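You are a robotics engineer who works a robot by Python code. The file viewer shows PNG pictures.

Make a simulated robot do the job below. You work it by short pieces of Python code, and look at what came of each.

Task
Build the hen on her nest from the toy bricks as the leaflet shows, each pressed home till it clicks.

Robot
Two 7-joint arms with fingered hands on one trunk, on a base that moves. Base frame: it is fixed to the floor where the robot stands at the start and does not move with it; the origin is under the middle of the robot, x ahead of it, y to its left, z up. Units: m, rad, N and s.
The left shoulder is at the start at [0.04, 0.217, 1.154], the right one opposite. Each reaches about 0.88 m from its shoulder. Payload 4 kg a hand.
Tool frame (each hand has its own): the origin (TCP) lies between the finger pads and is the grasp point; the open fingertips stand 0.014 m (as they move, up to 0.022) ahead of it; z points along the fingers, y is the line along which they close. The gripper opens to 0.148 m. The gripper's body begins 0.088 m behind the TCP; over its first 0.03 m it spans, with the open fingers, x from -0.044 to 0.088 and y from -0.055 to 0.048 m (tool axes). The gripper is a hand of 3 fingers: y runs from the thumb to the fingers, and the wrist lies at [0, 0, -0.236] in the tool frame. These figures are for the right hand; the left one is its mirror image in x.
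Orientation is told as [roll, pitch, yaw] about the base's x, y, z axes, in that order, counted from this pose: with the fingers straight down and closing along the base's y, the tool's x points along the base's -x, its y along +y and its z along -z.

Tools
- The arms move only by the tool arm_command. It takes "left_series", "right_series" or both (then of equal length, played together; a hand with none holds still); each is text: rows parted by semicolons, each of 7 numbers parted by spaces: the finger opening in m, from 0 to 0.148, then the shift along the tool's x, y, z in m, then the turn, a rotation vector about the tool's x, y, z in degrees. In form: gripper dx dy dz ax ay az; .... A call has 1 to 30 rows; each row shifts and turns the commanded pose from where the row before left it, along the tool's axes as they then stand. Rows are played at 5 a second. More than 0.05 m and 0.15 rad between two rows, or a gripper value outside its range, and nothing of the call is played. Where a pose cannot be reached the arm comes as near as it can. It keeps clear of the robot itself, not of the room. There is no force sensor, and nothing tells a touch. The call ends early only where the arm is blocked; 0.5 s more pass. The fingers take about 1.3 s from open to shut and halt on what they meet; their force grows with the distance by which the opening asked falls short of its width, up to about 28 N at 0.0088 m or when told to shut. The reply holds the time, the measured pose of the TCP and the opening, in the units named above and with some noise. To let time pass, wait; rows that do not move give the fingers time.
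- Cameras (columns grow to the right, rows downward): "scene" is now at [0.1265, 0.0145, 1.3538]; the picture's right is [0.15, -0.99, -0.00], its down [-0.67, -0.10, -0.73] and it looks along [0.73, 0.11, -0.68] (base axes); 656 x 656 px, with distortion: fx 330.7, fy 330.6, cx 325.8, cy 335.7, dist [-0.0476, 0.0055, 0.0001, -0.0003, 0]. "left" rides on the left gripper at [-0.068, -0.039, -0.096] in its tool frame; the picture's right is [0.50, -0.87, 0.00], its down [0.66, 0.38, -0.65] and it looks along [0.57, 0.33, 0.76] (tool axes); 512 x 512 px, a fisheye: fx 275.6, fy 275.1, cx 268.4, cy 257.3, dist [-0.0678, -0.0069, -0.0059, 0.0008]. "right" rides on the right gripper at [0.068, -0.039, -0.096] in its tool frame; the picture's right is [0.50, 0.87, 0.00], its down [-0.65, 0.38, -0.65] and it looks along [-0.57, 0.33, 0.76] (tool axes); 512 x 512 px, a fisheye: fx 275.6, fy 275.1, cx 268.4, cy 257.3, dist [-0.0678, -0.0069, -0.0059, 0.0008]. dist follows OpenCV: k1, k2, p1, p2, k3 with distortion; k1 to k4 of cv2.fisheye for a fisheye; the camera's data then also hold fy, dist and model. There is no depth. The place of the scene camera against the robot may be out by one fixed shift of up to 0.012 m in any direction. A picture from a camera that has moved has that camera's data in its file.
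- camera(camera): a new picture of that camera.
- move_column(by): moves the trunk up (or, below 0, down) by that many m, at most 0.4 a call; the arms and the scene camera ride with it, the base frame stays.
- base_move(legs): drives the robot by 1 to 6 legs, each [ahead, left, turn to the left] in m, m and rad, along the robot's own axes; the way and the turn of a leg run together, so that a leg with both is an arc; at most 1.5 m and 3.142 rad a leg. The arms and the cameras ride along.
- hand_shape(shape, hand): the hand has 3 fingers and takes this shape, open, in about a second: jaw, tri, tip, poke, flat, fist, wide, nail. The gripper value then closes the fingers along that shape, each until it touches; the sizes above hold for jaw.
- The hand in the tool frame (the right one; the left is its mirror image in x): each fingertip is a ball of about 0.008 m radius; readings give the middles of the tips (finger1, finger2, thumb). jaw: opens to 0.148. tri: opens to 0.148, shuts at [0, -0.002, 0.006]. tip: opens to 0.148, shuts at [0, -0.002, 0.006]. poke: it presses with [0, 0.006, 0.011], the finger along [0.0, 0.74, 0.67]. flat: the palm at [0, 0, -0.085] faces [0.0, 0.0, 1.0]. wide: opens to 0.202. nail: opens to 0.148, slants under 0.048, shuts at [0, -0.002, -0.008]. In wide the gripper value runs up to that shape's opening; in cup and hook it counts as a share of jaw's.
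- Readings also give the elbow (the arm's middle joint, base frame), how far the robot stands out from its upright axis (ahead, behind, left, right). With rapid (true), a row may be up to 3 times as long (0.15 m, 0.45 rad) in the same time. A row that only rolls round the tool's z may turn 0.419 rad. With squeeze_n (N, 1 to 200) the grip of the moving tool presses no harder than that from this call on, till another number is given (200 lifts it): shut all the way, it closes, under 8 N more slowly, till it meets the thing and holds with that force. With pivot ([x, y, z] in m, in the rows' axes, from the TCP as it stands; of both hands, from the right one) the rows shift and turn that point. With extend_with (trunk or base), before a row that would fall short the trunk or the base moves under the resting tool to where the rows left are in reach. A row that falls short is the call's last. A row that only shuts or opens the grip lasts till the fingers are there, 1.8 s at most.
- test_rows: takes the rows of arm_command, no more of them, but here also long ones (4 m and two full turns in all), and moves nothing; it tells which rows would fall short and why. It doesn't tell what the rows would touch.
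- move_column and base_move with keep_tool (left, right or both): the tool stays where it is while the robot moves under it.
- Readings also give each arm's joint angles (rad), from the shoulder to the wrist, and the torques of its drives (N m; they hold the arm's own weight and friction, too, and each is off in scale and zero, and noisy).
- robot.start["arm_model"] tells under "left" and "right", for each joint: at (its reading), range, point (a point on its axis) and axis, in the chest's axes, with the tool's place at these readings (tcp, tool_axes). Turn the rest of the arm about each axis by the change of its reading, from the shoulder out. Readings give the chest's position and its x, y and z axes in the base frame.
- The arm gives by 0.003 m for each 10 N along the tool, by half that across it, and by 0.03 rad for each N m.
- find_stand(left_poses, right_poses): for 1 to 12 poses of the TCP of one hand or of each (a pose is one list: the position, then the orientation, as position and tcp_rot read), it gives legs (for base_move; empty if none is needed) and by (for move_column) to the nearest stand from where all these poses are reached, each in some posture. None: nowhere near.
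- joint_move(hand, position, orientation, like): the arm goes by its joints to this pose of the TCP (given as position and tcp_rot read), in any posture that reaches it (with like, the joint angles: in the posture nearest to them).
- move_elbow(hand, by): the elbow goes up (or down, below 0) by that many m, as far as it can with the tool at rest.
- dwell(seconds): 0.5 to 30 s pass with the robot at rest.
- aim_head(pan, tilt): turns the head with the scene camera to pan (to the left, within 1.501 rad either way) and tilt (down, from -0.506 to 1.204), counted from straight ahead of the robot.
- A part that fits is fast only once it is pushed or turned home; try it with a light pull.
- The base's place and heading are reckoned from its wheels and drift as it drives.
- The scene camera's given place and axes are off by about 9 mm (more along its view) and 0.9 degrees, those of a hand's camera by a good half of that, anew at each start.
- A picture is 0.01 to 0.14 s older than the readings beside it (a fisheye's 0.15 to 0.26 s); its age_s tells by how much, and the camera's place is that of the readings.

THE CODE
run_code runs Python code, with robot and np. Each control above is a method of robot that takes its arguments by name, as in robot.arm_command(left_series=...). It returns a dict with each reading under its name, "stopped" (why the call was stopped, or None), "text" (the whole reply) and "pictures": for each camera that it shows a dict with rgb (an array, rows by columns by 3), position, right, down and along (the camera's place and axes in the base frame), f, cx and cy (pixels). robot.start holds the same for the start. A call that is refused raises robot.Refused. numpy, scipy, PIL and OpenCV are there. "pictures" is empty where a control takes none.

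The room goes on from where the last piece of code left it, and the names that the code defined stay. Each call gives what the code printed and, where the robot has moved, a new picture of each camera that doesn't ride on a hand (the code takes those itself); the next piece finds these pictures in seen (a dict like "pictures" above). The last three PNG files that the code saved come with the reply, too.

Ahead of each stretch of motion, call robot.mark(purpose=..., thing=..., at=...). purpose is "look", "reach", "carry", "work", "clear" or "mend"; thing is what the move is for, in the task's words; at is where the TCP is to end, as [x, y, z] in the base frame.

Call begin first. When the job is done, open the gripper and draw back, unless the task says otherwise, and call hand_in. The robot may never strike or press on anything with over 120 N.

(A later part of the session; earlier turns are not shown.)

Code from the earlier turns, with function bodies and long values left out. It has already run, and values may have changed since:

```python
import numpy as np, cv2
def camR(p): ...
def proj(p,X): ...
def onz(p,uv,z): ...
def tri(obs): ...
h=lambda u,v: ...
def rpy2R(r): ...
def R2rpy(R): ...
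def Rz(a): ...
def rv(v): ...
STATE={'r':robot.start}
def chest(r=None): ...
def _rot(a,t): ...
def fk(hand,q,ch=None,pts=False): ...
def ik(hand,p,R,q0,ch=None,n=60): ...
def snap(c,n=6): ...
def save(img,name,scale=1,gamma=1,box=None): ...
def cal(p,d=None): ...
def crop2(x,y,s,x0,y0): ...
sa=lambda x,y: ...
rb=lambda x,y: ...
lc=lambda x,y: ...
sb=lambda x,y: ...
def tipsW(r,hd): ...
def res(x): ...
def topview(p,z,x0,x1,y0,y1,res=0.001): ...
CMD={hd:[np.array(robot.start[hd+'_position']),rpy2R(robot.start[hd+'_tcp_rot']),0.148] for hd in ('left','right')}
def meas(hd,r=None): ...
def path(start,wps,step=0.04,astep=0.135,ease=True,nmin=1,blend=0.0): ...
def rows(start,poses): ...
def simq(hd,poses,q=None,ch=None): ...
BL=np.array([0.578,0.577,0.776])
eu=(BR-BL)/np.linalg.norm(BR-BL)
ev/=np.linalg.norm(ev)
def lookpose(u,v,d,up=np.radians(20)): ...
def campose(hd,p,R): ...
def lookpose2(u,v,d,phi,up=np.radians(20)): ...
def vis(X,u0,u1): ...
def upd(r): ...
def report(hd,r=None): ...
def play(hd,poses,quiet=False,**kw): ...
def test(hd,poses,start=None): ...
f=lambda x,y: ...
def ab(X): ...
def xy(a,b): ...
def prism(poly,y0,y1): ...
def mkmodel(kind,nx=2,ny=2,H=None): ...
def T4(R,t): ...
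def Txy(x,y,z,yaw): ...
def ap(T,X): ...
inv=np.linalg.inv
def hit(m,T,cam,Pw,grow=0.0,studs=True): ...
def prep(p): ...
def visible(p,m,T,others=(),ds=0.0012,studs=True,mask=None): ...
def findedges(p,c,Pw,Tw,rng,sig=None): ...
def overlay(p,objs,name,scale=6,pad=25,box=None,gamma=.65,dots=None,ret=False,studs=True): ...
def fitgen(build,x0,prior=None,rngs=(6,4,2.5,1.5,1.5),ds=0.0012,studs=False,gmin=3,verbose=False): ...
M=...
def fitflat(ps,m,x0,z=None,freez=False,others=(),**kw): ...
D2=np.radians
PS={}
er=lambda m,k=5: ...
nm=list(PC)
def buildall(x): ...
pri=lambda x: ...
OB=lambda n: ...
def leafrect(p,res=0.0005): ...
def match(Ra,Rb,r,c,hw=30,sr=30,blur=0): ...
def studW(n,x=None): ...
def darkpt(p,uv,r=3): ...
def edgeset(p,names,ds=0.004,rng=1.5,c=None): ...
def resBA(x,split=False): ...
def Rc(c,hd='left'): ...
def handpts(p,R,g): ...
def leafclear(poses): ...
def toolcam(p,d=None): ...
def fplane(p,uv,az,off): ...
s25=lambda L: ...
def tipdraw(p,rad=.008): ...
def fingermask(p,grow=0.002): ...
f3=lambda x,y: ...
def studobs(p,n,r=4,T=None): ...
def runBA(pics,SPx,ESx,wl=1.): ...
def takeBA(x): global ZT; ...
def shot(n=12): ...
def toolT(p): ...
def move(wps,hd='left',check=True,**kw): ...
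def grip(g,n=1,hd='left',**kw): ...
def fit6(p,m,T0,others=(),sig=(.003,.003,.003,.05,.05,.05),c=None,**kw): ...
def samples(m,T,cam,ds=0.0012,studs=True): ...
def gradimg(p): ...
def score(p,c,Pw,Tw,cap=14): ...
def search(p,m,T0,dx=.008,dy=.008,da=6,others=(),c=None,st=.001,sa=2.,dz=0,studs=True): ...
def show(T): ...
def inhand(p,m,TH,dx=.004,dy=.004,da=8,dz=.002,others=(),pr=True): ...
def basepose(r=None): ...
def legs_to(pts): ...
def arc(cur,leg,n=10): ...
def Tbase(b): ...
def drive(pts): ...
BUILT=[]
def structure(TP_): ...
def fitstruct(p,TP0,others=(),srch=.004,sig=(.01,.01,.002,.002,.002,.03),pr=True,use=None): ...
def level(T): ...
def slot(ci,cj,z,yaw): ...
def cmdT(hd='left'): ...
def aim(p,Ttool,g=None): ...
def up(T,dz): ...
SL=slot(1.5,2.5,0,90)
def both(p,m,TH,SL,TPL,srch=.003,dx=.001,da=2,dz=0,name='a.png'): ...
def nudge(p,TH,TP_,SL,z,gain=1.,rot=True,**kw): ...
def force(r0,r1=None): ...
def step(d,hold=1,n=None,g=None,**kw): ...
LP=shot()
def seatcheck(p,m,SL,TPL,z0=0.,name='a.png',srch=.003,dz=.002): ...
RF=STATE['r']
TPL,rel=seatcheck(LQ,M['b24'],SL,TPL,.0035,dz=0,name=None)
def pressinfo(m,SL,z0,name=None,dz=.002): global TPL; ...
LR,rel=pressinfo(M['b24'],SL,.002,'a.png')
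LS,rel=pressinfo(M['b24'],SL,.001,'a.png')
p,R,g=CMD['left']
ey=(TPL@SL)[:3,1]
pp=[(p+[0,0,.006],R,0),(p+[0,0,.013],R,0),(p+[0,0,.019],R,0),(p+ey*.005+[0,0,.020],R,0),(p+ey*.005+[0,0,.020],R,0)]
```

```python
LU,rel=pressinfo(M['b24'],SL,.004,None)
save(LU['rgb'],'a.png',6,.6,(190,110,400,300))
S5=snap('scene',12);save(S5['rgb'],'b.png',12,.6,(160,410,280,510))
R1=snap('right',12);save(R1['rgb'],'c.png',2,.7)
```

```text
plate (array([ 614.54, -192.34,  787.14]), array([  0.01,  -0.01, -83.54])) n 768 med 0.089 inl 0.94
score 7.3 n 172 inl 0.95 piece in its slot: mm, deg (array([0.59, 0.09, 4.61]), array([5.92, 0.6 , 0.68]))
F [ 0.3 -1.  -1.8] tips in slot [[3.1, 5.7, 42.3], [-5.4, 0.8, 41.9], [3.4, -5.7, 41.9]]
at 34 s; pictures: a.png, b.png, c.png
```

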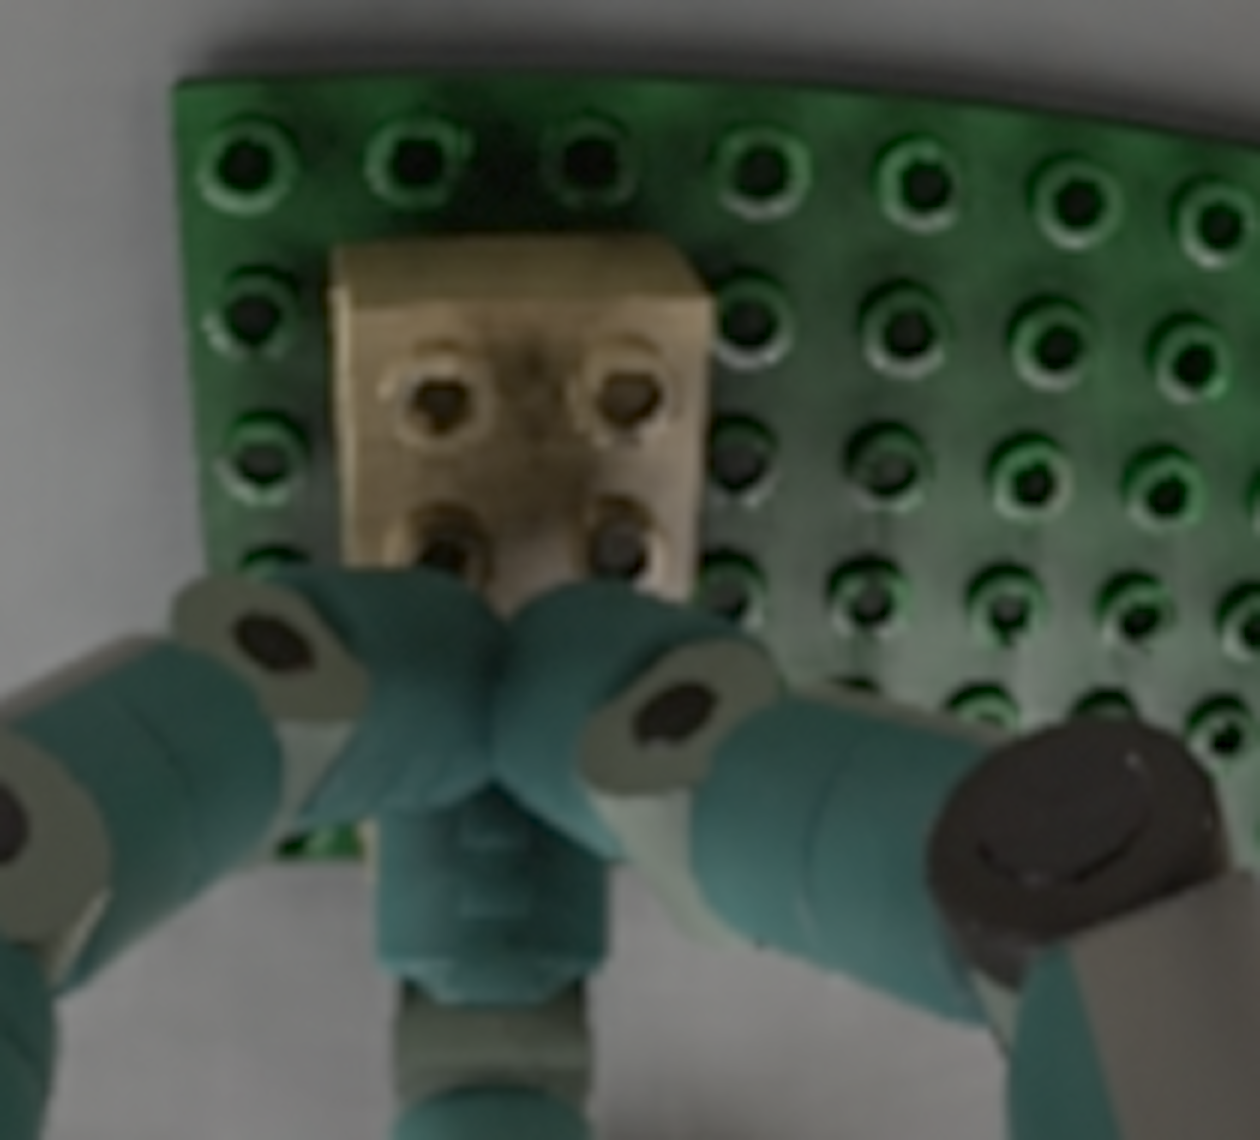

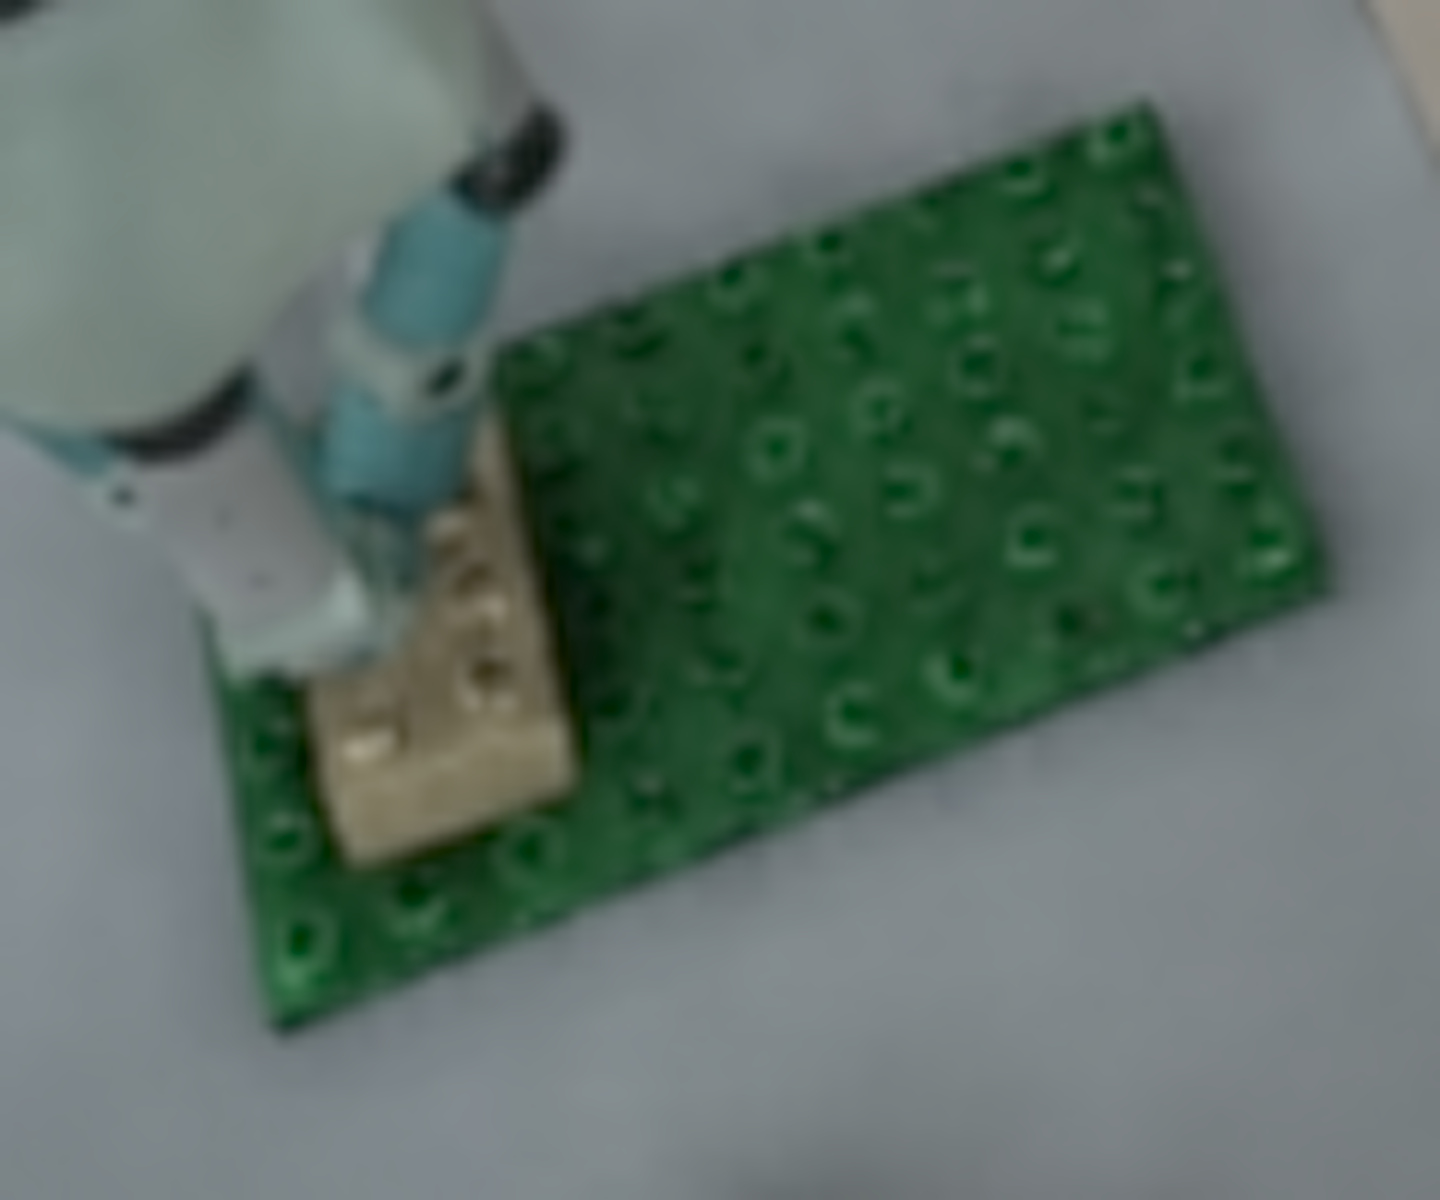

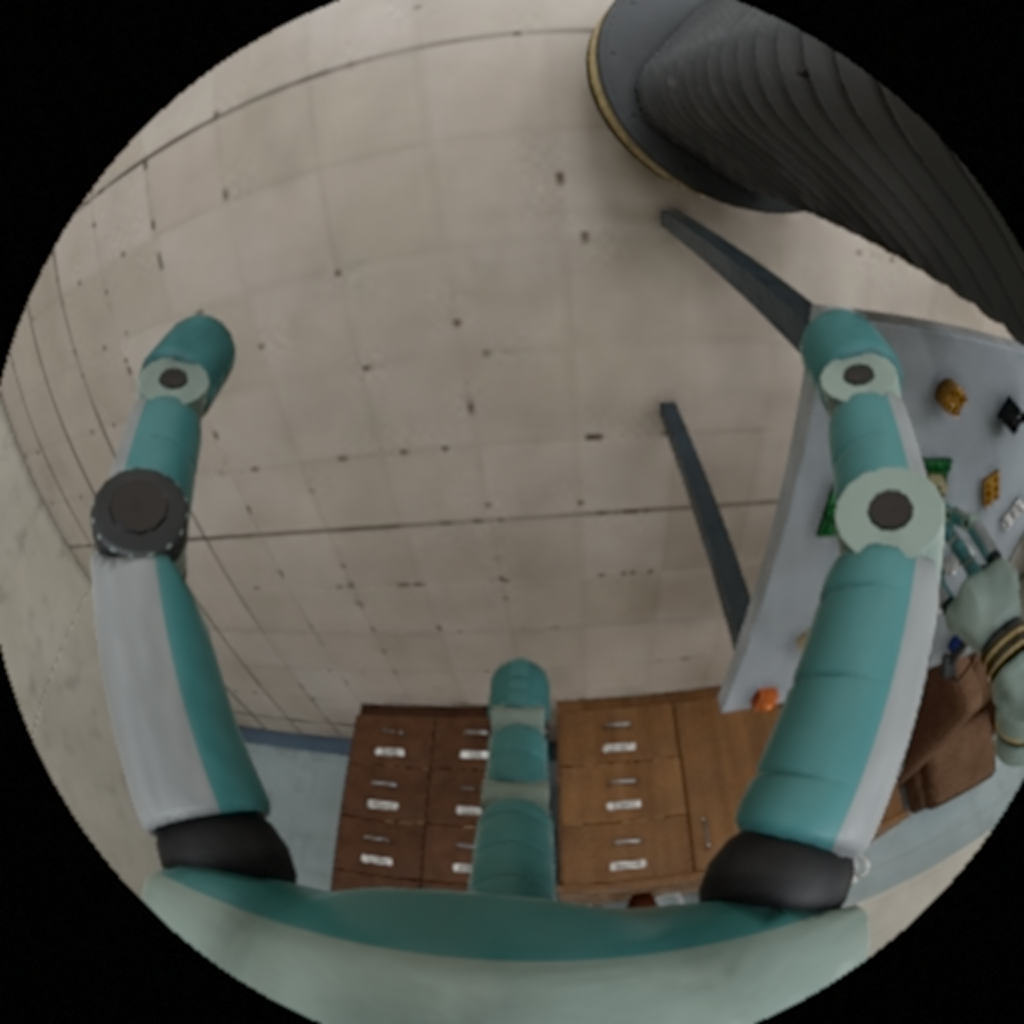

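```python
p,R,g=CMD['left'];ey=(TPL@SL)[:3,1];ez=np.array([0,0,1.])
pp=[(p+ey*.0045-ez*.001,R,0),(p+ey*.0045-ez*.005,R,0),(p+ey*.0053-ez*.008,R,0),(p+ey*.006-ez*.011,R,0),(p+ey*.0067-ez*.014,R,0),(p+ey*.0067-ez*.014,R,0)]
play('left',pp)
LV,rel=pressinfo(M['b24'],SL,.002,'a.png')
```

```text
left t 35.6 p [ 0.6066 -0.1373  0.8259] rpy [ 0.11 -0.17 36.84] err mm [-3.68  0.49  6.93] deg [ 0.21 -0.16  0.21] w 0.0 stopped None
plate (array([ 614.14, -193.31,  785.37]), array([  0.01,  -0.01, -83.49])) n 749 med 0.098 inl 0.95
score 7.2 n 180 inl 0.88 piece in its slot: mm, deg (array([ 0.8 , -0.08,  4.88]), array([3.49, 0.55, 0.81]))
F [-2.9  4.9 20.4] tips in slot [[2.6, 12.7, 35.8], [-5.2, 8.0, 35.3], [2.8, 1.3, 35.4]]
at 36 s; pictures: scene, a.png
```

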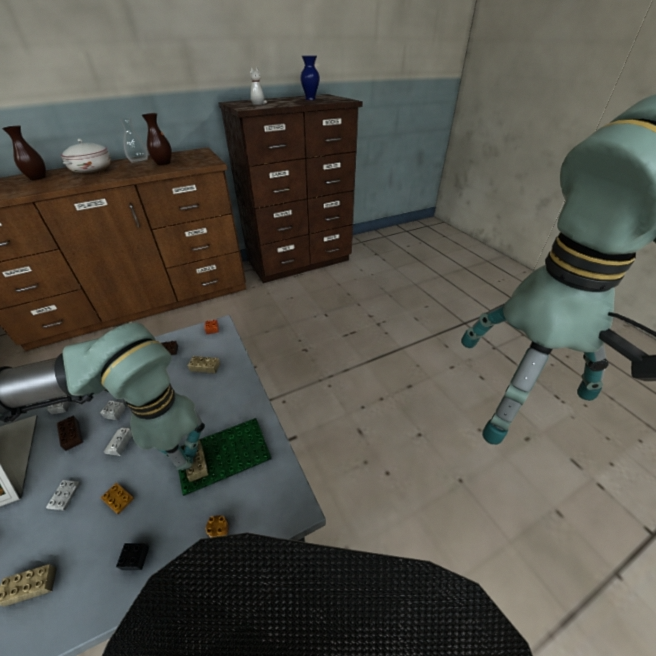

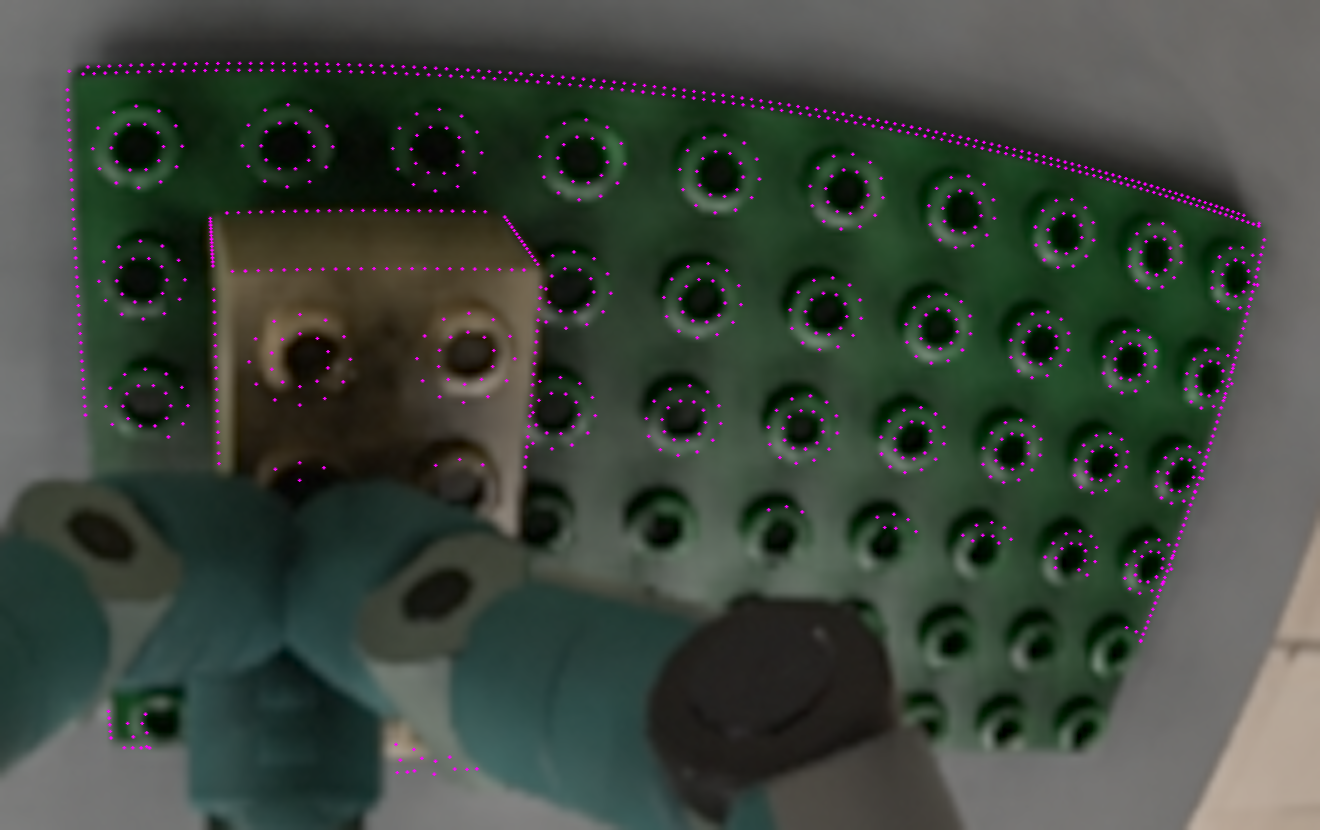

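```python
def seatcheck(p,m,SL,TPL,z0=0.,name='a.png',srch=.003,dz=None,pr=True):
    TP_=fitstruct(p,level(TPL),[(m,level(TPL)@up(SL,z0))],srch,pr=pr);c=cal(p);oth=structure(TP_)
    P,Tg,K=visible(p,m,TP_@up(SL,z0),oth,.0015);best=(-9,None)
    for z in np.arange(0,.0056,.0007):
        for a in np.arange(-9,9.1,1.5):
            for b in np.arange(-9,9.1,1.5):
                T=TP_@SL@T4(rv(D2([a,b,0])),[0,0,z])
                if ap(inv(TP_@SL)@T,m['V'])[:,2].min()<-.0008: continue
                s=score(p,c,ap(T,P),Tg@T[:3,:3].T)
                if s>best[0]:best=(s,T)
    T0=best[1];TT=lambda x:T0@T4(rv(x[3:]),x[:3])
    x,info=fitgen(lambda x:[(p,c,[(m,TT(x),1)]+[(a,b,0) for a,b in oth])],np.zeros(6),lambda x:x/np.array([.0002,.0002,.002,.04,.04,.01]),studs=True,rngs=(1.8,1.2,1.2))
    T=TT(x);rel=inv(TP_@SL)@T;zc=ap(rel,m['V'][m['V'][:,2]==0])[:,2]*1000
    print('score %.1f'%best[0],'n',info['n'],'inl',info['inl'],'in slot: mm, deg',show(rel),'bottom z %.1f..%.1f'%(zc.min(),zc.max()))
    if name:overlay(p,[(m,T)]+oth,name,5,12)
    return TP_,rel
for p,TP0 in ((LP,Txy(.6145,-.1971,.7867,D2(-83.6))),(LR,Txy(.6137,-.1992,.7853,D2(-83.6))),(LS,Txy(.614,-.1971,.7865,D2(-83.6))),(LU,TPL),(LV,TPL)):
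    _=seatcheck(p,M['b24'],SL,TP0,.003,pr=False)
```

```text
score 11.3 n 361 inl 0.96 in slot: mm, deg (array([0.11, 0.05, 3.57]), array([-0.89, -0.56,  0.09])) bottom z 3.0..4.1
score 9.1 n 156 inl 0.96 in slot: mm, deg (array([-0.08,  0.12,  2.83]), array([ 3.77, -0.34,  0.15])) bottom z 1.6..4.1
score 8.9 n 159 inl 0.94 in slot: mm, deg (array([-0.02,  0.26,  2.4 ]), array([7.03, 0.38, 0.26])) bottom z 0.2..4.6
score 9.3 n 172 inl 0.94 in slot: mm, deg (array([0.35, 0.08, 4.25]), array([5.9 , 0.88, 0.7 ])) bottom z 2.1..6.4
score 8.1 n 178 inl 0.88 in slot: mm, deg (array([0.35, 0.03, 3.86]), array([3.54, 0.86, 0.54])) bottom z 2.4..5.3
at 36 s; pictures: a.png
```

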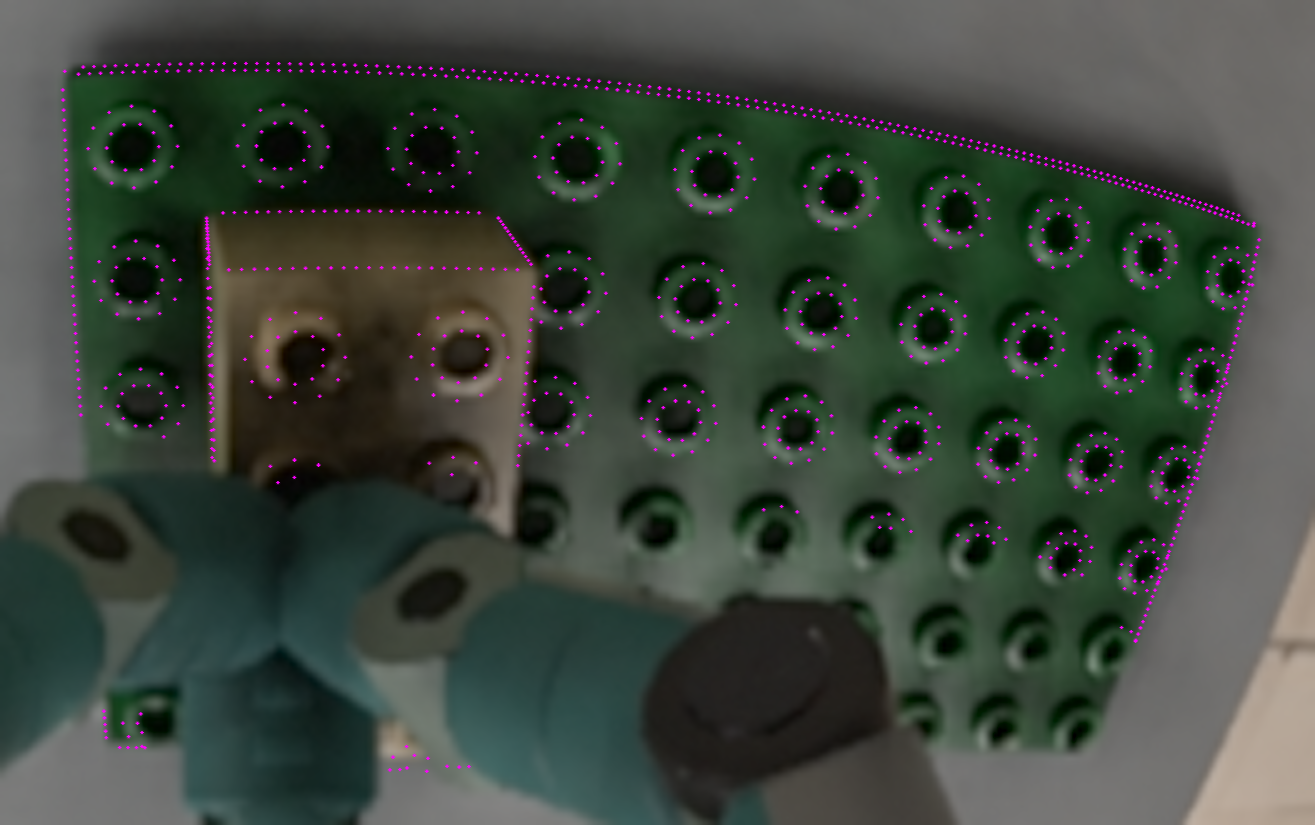

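```python
step(ey*.0015-ez*.006)
LW,rel=pressinfo(M['b24'],SL,.001,'a.png')
```

```text
left t 36.4 p [ 0.6059 -0.1365  0.8237] rpy [-0.06 -0.17 36.55] err mm [-4.21 -0.2  10.73] deg [ 0.07 -0.27 -0.08] w 0.0 stopped None
plate (array([ 613.38, -192.89,  786.32]), array([  0.01,  -0.01, -83.47])) n 671 med 0.086 inl 0.95
score 7.9 n 168 inl 0.91 in slot: mm, deg (array([-0.13,  0.03,  0.06]), array([-0.41,  0.03,  0.07])) bottom z -0.1..0.2
F [-4.1  5.  31.5] tips in slot [[3.2, 16.1, 32.3], [-6.1, 10.5, 32.2], [3.0, 4.8, 31.5]]
at 36 s; pictures: scene, a.png
```

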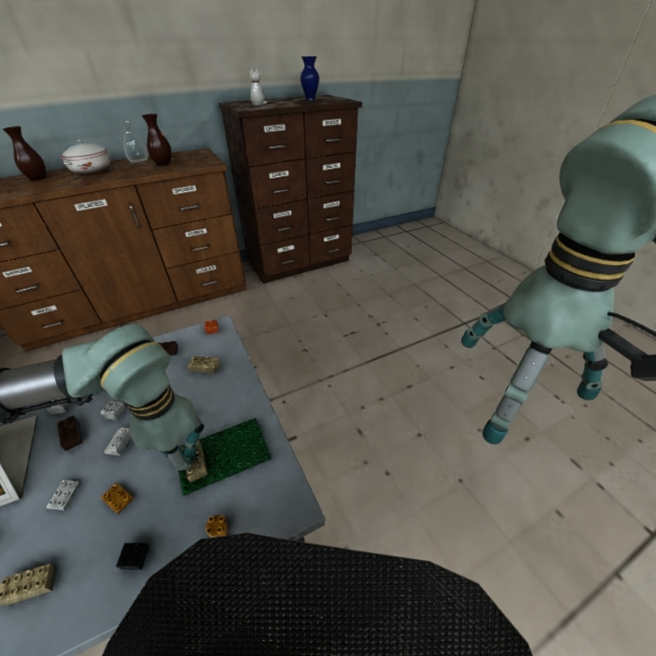

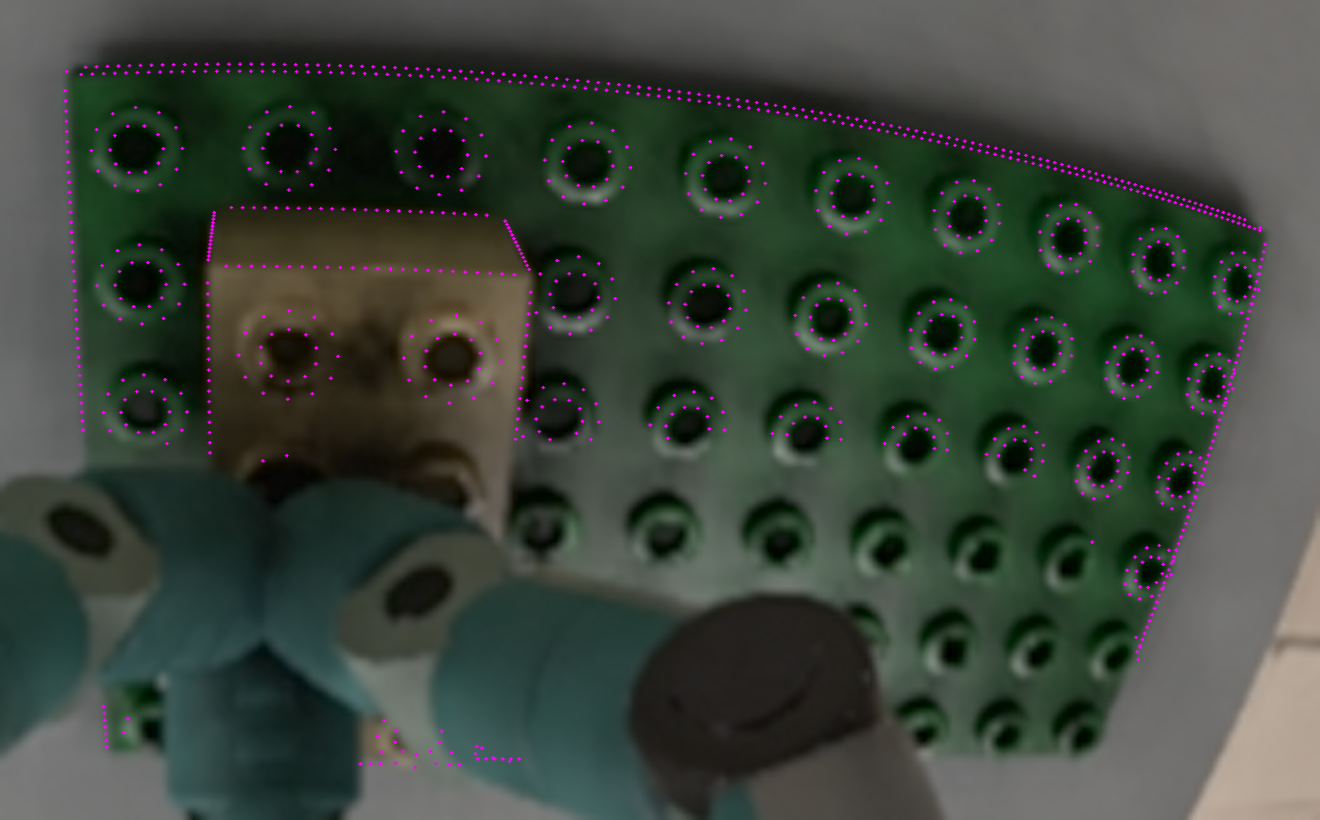

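```python
p,R,g=CMD['left']
robot.mark(purpose='clear',thing='tan 2x4 brick',at=list(map(float,meas('left')[0]+[0,0,.04])))
pp=[(p-ey*.001+ez*.006,R,0),(p-ey*.002+ez*.012,R,0),(p-ey*.002+ez*.022,R,0.0),(p-ey*.002+ez*.04,R,.04),(p-ey*.002+ez*.05,R,.088),(p-ey*.002+ez*.05,R,.088)]
play('left',pp)
LX=shot();TPL,rel=seatcheck(LX,M['b24'],SL,TPL,0.);TPL=level(TPL)
Tw=TPL@SL@rel
print(fit6(LX,M['b24'],Tw,structure(TPL),rngs=(2,1.2,1.2))[1:])
```

```text
left t 38.3 p [ 0.6081 -0.1372  0.8647] rpy [ 0.11 -0.11 36.67] err mm [-2.24  1.08  1.73] deg [ 0.18 -0.12  0.04] w 0.0865 stopped None
plate (array([ 615.57, -194.49,  786.32]), array([  0.02,  -0.01, -83.71])) n 885 med 0.102 inl 0.93
score 11.6 n 370 inl 0.91 in slot: mm, deg (array([0.15, 0.05, 0.67]), array([-1.01,  0.04, -0.01])) bottom z 0.4..1.0
(array([ 0.0002,  0.0001,  0.0004,  0.0058, -0.0049, -0.0007]), {'n': 370, 'med': 0.179, 'inl': 0.93, 'sd': array([0.0002, 0.0001, 0.0003, 0.0099, 0.0055, 0.0024])})
at 38 s; pictures: scene, a.png
```

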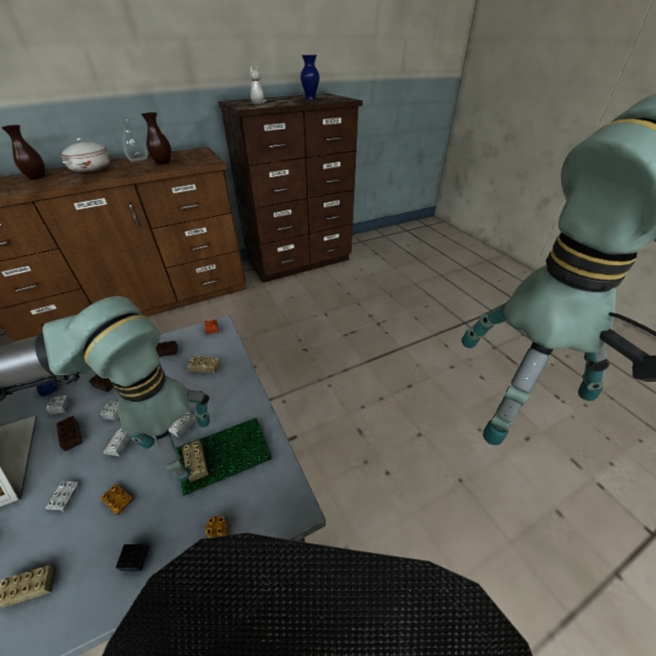

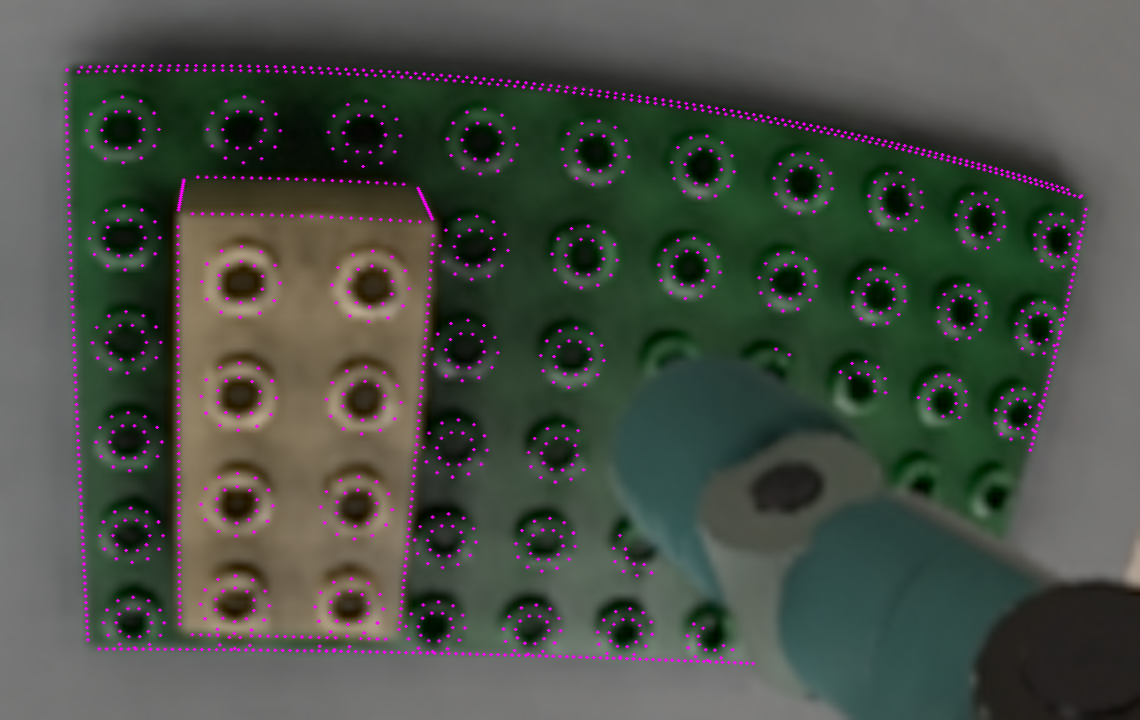

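```python
GAM=1.0
def findedges(p,c,Pw,Tw,rng,sig=None):
    uv=proj(c,Pw);t=proj(c,Pw+Tw*1e-4)-uv;t/=np.linalg.norm(t,axis=1)[:,None];n=np.c_[-t[:,1],t[:,0]]
    s=np.arange(-rng-1,rng+1.01,.25);img=p['rgb'].astype(np.float32);prof=0
    for o in (-.8,0,.8):
        Q=(uv[:,None]+n[:,None]*s[None,:,None]+t[:,None]*o).astype(np.float32)
        prof=prof+cv2.remap(img,Q[...,0],Q[...,1],cv2.INTER_CUBIC)/3
    prof=np.clip(prof,.5,255)/255;mean=prof.mean((1,2),keepdims=True)
    prof=prof**GAM*255*(.75*mean**(.75-GAM)/GAM)
    g=np.linalg.norm(prof[:,6:]-prof[:,:-6],axis=2)/1.5; s=s[3:-3]
    w=g*np.exp(-.5*(s/(sig or rng))**2)
    loc=np.zeros_like(g,bool);loc[:,1:-1]=(g[:,1:-1]>=g[:,:-2])&(g[:,1:-1]>=g[:,2:])
    k=np.argmax(w*loc,1);k=np.clip(k,1,len(s)-2);i=np.arange(len(k))
    a,b,cc=g[i,k-1],g[i,k],g[i,k+1];off=s[k]+.25*np.clip(.5*(a-cc)/np.minimum(a-2*b+cc,-1e-6),-1,1)
    return uv+n*off[:,None],n,np.where(loc[i,k],b,0)
for GAM in (.75,1.,1.5,2.2):
    TP_=fitstruct(LX,TPL,[(M['b24'],TPL@SL)],0,pr=False);T,x,info=fit6(LX,M['b24'],TP_@SL,structure(TP_),rngs=(2,1.2,1.2))
    TP2=fitstruct(LP,Txy(.6145,-.1971,.7867,D2(-83.6)),[(M['b24'],Txy(.6145,-.1971,.79,D2(-83.6))@SL)],0,pr=False);T2,x,info2=fit6(LP,M['b24'],TP2@up(SL,.0035),structure(TP2),rngs=(2,1.2,1.2))
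    print(GAM,TP_[2,3].round(4),show(inv(TP_@SL)@T),info['med'],'| loose',show(inv(TP2@SL)@T2),info2['med'])
```

```text
0.75 0.7863 (array([0.37, 0.19, 1.07]), array([-0.69, -0.22, -0.02])) 0.181 | loose (array([0.15, 0.13, 3.64]), array([-0.71, -0.64,  0.07])) 0.128
1.0 0.7865 (array([-0.01,  0.17,  0.23]), array([-0.36,  0.03, -0.09])) 0.108 | loose (array([-0.03,  0.07,  3.29]), array([-0.78, -0.51,  0.08])) 0.113
1.5 0.7867 (array([-0.48,  0.1 , -0.78]), array([-0.26,  0.25, -0.08])) 0.1 | loose (array([-0.44, -0.01,  2.44]), array([-0.76, -0.28,  0.06])) 0.139
2.2 0.7868 (array([-0.73,  0.13, -1.62]), array([-0.05,  0.16, -0.1 ])) 0.143 | loose (array([-0.9 , -0.08,  1.49]), array([-0.75,  0.09,  0.12])) 0.184
at 38 s; pictures: none, as the robot has not moved
```

```python
GAM=1.0
BUILT.append(('tanA',M['b24'],SL));LOOSE=[n for n in nm if n not in('tan2','base')]
RT=0.008
def pinchpose(T,cloc,half,ztip,shift=(0,0)):
    "tool pose for a two-finger pinch; cloc: direction of the third finger in the piece frame (deg)"
    yaw=np.arctan2(T[1,0],T[0,0]);c=yaw+D2(cloc);u=np.array([np.cos(c),np.sin(c),0]);r=(half+RT)/np.cos(D2(30))
    return T4(Rc(c),ap(T,[shift[0],shift[1],0])+u*r/2+[0,0,ztip+.006])
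def opening(half,clear): return 2*((half+RT+clear)/np.cos(D2(30))-.008)
def armclear(poses,q=None):
    Q,E=simq('left',poses,q);o=[]
    for q in Q:
        p,R,PP,AX=fk('left',q,None,True);X=np.vstack([np.linspace(PP[1],PP[3],6),np.linspace(PP[3],PP[5],6)]);d=X-BL
        u=np.clip(d@eu,0,.42);v=np.clip(d@ev,0,.30);o.append(np.linalg.norm(d-u[:,None]*eu-v[:,None]*ev,axis=1).min()-.07)
    return round(min(o),3),Q[-1].round(2),E.max().round(4)
def W(T,g): return (T[:3,3].copy(),T[:3,:3].copy(),g)
ZT=.7805
Tg_=pinchpose(OB('tan1')[1],90,.032,.018);g=opening(.032,.006);print(show(Tg_),g)
hov=up(Tg_,.032)
pp=path(CMD['left'],[(hov[:3,3]+[0.02,-0.04,.035],hov[:3,:3],g),W(hov,g)],blend=1.2);pp+=[pp[-1]]
print(len(pp),test('left',pp),leafclear(pp).min(),armclear(pp))
```

```text
(array([462.23, 106.11, 804.5 ]), array([-180.  ,    0.  , -149.05])) 0.09023244953089113
11 left hand would fall short: row 4, 5, 6, 7, 8, 9 (row 4: joint 4 at its end (1 is at the shoulder); short by 0.012 m and 0.0 rad; the last pose is in reach with the trunk moved by 0.1 m; with extend_with the robot looks for a place from which the rows are in reach) 0.12812110541376706 (np.float64(0.119), array([ 0.83,  2.  , -1.56,  2.49, -2.35,  1.16, -0.12]), np.float64(0.074))
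at 38 s; pictures: scene
```

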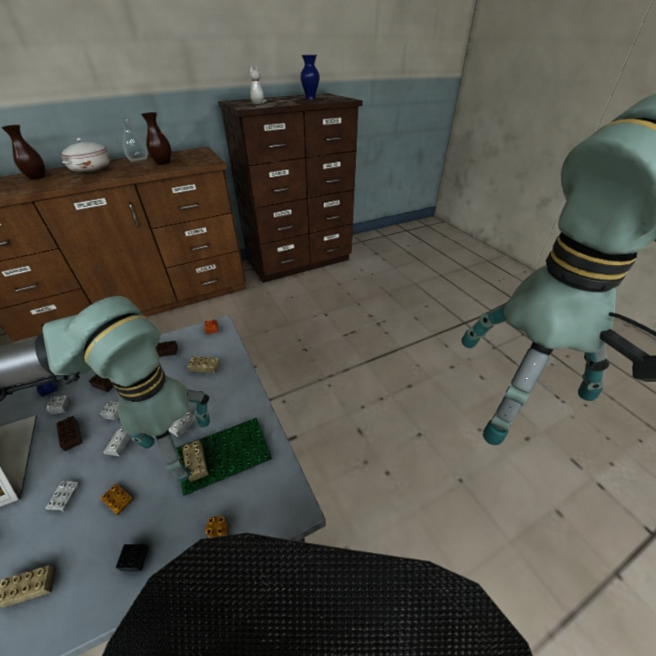

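```python
def reach(T,dz=0,q0=None,ch=None):
    c,C=ch or chest();ch=(c+[0,0,dz],C);q0=np.array(STATE['r']['left_joint angles'] if q0 is None else q0)
    p0,R0_=fk('left',q0,ch);pp=path((p0,R0_,0),[W(T,0)]);Q,E=simq('left',pp,q0,ch);return Q[-1].round(2),round(E[-1],4)
for dz in (0,.06,.1,.14):
    print(dz,'tan1',reach(Tg_,dz),reach(up(Tg_,.06),dz))
    for cl in (90,-90):print('   tan3',cl,reach(pinchpose(OB('tan3')[1],cl,.032,.018),dz))
    print('   slot',reach(pinchpose(TPL@slot(3.5,2.5,0,90),-90,.032,.018),dz))
print(reach(pinchpose(OB('tan1')[1],-90,.032,.018),0))
```

```text
0 tan1 (array([ 0.65,  1.91, -1.55,  2.49, -2.49,  1.04,  0.05]), np.float64(0.0351)) (array([ 0.84,  2.07, -1.46,  2.49, -2.23,  1.2 , -0.21]), np.float64(0.0713))
   tan3 90 (array([ 1.28,  0.74, -1.4 ,  1.15, -2.3 ,  1.76, -1.18]), np.float64(0.0))
   tan3 -90 (array([ 1.15,  0.51, -0.86,  0.79, -2.84,  2.01,  1.57]), np.float64(0.0002))
   slot (array([ 0.87,  0.78, -1.  ,  2.08, -2.82,  2.3 ,  1.37]), np.float64(0.0))
0.06 tan1 (array([ 0.5 ,  1.75, -1.58,  2.44, -2.7 ,  0.96,  0.24]), np.float64(0.0)) (array([ 0.65,  1.91, -1.55,  2.49, -2.49,  1.04,  0.05]), np.float64(0.0351))
   tan3 90 (array([ 1.17,  0.69, -1.38,  1.05, -2.29,  1.63, -1.17]), np.float64(0.0))
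   tan3 -90 (array([ 1.09,  0.43, -0.79,  0.62, -2.84,  1.83,  1.57]), np.float64(0.0002))
   slot (array([ 0.76,  0.76, -1.03,  1.99, -2.84,  2.13,  1.41]), np.float64(0.0002))
0.1 tan1 (array([ 0.41,  1.65, -1.57,  2.35, -2.79,  0.92,  0.33]), np.float64(0.0)) (array([ 0.55,  1.81, -1.58,  2.49, -2.64,  0.98,  0.19]), np.float64(0.0))
   tan3 90 (array([ 1.11,  0.64, -1.36,  0.94, -2.28,  1.55, -1.19]), np.float64(0.0))
   tan3 -90 (array([ 1.1 ,  0.33, -0.72,  0.37, -2.84,  1.64,  1.53]), np.float64(0.0001))
   slot (array([ 0.71,  0.74, -1.07,  1.92, -2.84,  2.  ,  1.44]), np.float64(0.0002))
0.14 tan1 (array([ 0.33,  1.55, -1.55,  2.24, -2.84,  0.89,  0.39]), np.float64(0.0044)) (array([ 0.45,  1.7 , -1.58,  2.4 , -2.75,  0.94,  0.29]), np.float64(0.0))
   tan3 90 (array([ 1.06,  0.57, -1.34,  0.8 , -2.26,  1.46, -1.23]), np.float64(0.0))
   tan3 -90 (array([ 1.12,  0.24, -0.65,  0.1 , -2.82,  1.43,  1.49]), np.float64(0.0132))
   slot (array([ 0.66,  0.72, -1.09,  1.83, -2.84,  1.88,  1.46]), np.float64(0.0002))
(array([ 0.84,  1.86, -1.55,  2.43, -2.32,  1.16,  2.98]), np.float64(0.0005))
at 38 s; pictures: none, as the robot has not moved
```

```python
robot.mark(purpose='reach',thing='tan 2x4 brick',at=list(map(float,Tg_[:3,3])))
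r=upd(robot.move_column(by=0.1,keep_tool='left'));report('left');print(r['left_joint angles'],r['chest position'],r['right_position'])
def resync(hd='left'):
    p,R=meas(hd);CMD[hd]=[p,R,CMD[hd][2]]
resync();resync('right')
pp=path(CMD['left'],[(hov[:3,3]+[0.04,-0.04,.022],hov[:3,:3],g),W(hov,g)],blend=1.2);pp+=[pp[-1]]
t=test('left',pp);print(t)
if 'every row' in t:
    play('left',pp);print(STATE['r']['left_joint angles'])
    LY=shot()
    def locate(p,n,dx=.006,da=6,name='a.png',z=None,others=()):
        m,T=OB(n);s,Ts,d=search(p,m,T,dx,dx,da,others,sa=3.)
        xx,info=fitgen(lambda x:[(p,cal(p),[(m,Txy(x[0],x[1],x[3],x[2]),1)]+[(a,b,0) for a,b in others])],[Ts[0,3],Ts[1,3],np.arctan2(Ts[1,0],Ts[0,0]),ZT],lambda x:np.array([(x[3]-ZT)/.001]),rngs=(3,2,1.5,1.2),studs=True)
        PS[n]=xx[:3].copy();T=Txy(xx[0],xx[1],xx[3],xx[2]);print(n,'score %.1f'%s,[float(k) for k in d],show(T),info['n'],info['inl'])
        if name:overlay(p,[(m,T)],name,5,45,dots=tipdraw(p,.008))
        return T
    Tb=locate(LY,'tan1')
```

```text
left t 40.5 p [ 0.6086 -0.1374  0.8637] rpy [ 0.17 -0.11 36.67] err mm [-1.74  0.88  0.73] deg [ 0.22 -0.08  0.04] w 0.0867 stopped None
[0.901, 1.011, -1.258, 2.147, -2.597, 1.859, 0.044] [0.1515, -0.2157, 1.2533] [0.424, -0.5726, 1.153]
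every row is in reach
left t 43.2 p [0.461  0.1088 0.8366] rpy [-0.06  0.11 30.77] err mm [-1.23  2.69  0.1 ] deg [-0.11  0.07 -0.18] w 0.0886 stopped None
[0.393, 1.749, -1.52, 2.433, -2.742, 0.918, 0.298]
tan1 score 10.0 [-6.0, -4.0, 0.0, 0.0] (array([489.5 , 100.4 , 779.76]), array([ 0. ,  0. , 89.7])) 395 0.97
at 43 s; pictures: scene, a.png
```

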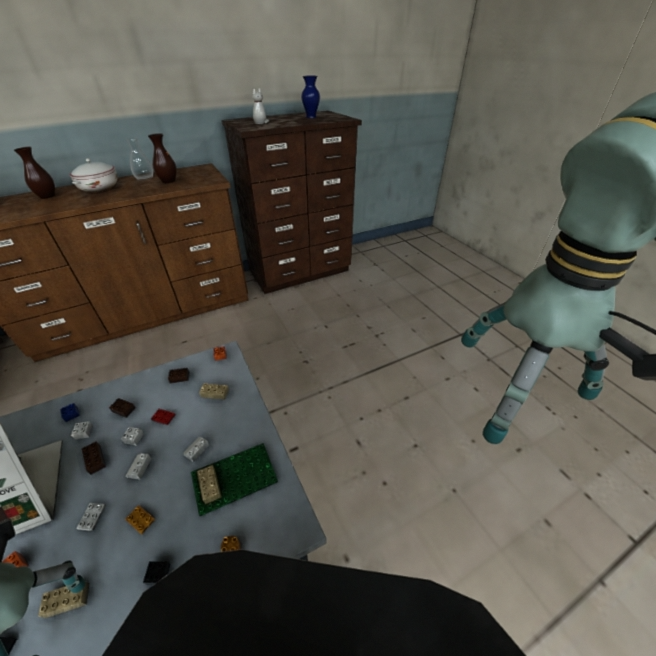

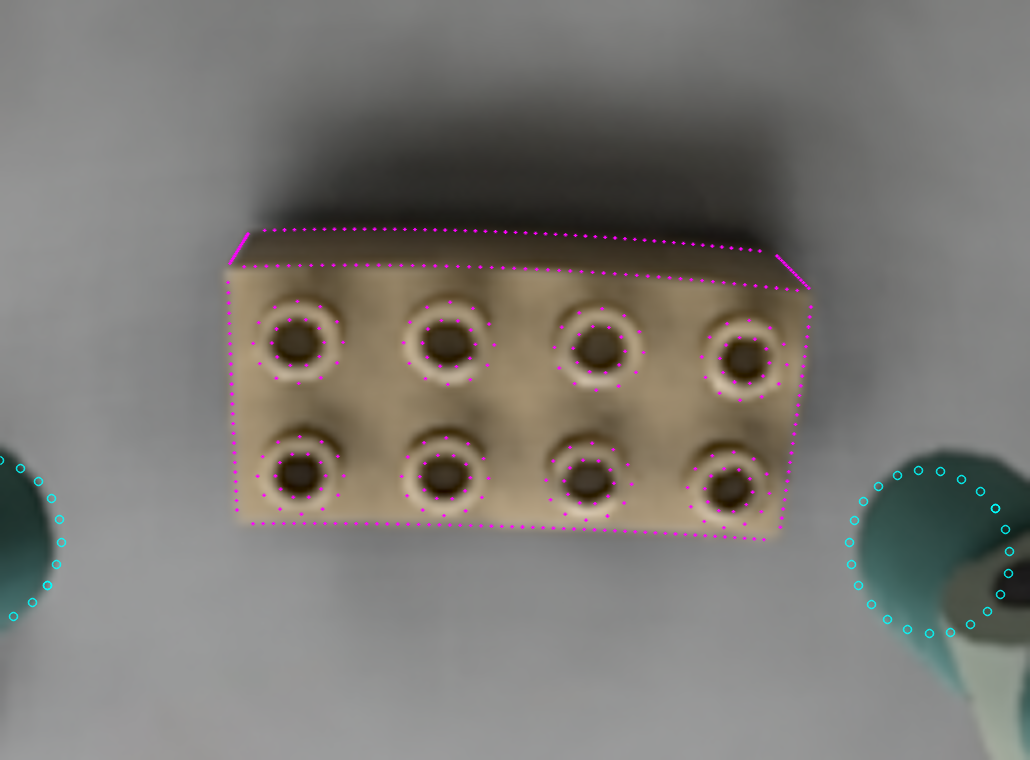

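```python
def tipsin(p,T): return (ap(inv(T)@toolT(p),p['state']['left_fingertips'])*1000).round(1).tolist()
Tg_=pinchpose(Tb,90,.032,.018)
w=aim(LY,Tg_,opening(.032,.004))
pp=path(CMD['left'],[(w[0]+[0,0,.014],w[1],CMD['left'][2]),w],step=.012);play('left',pp+[pp[-1]])
LZ=shot();Tb=locate(LZ,'tan1',.002,0,None);print(tipsin(LZ,Tb))
```

```text
left t 44.6 p [0.4678 0.1007 0.8027] rpy [ 0.17 -0.06 29.91] err mm [ 0.95  1.31 -0.  ] deg [-0.07  0.05  0.09] w 0.0842 stopped None
tan1 score 9.5 [2.0, -1.0, 0.0, 0.0] (array([489.7 , 102.02, 778.62]), array([ 0.  ,  0.  , 89.75])) 373 0.96
[[42.1, -3.0, 18.7], [-1.9, 72.2, 18.5], [-43.8, -2.7, 19.1]]
at 45 s; pictures: scene
```

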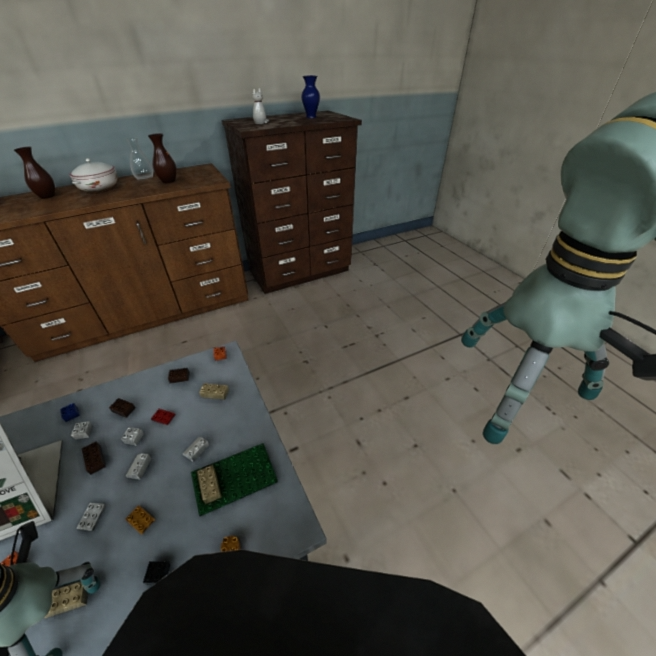

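```python
p,R,g=CMD['left']
play('left',[(p-ez*.0012,R,g),(p-ez*.0012,R,.062),(p-ez*.0012,R,.062)],squeeze_n=20);print(STATE['r']['left_fingertips'])
L1=shot();TH=inhand(L1,M['b24'],inv(toolT(LZ))@Tb,.005,.005,6,.002)
overlay(L1,[(M['b24'],toolT(L1)@TH)],'a.png',5,60,dots=tipdraw(L1,.008))
```

```text
left t 46.0 p [0.4667 0.0997 0.8017] rpy [ 0.17 -0.06 29.91] err mm [-0.15  0.31  0.2 ] deg [-0.07  0.05  0.09] w 0.06 stopped None
[[-0.0307, 0.0263, 0.0044], [0.016, 0.0087, 0.001], [-0.0003, -0.0411, 0.0052]]
score 3.7 [-1.0, 5.0, 2.0, 2.0] n 217 med 0.124 inl 0.86 sd deg [0.59 0.85 0.53]
 tips in piece [[38.4, 1.7, 20.2], [0.4, 34.2, 22.0], [-35.2, -4.1, 16.8]] world (array([482.96,  98.73, 778.09]), array([ 0.34,  1.78, 91.12]))
at 46 s; pictures: scene, a.png
```

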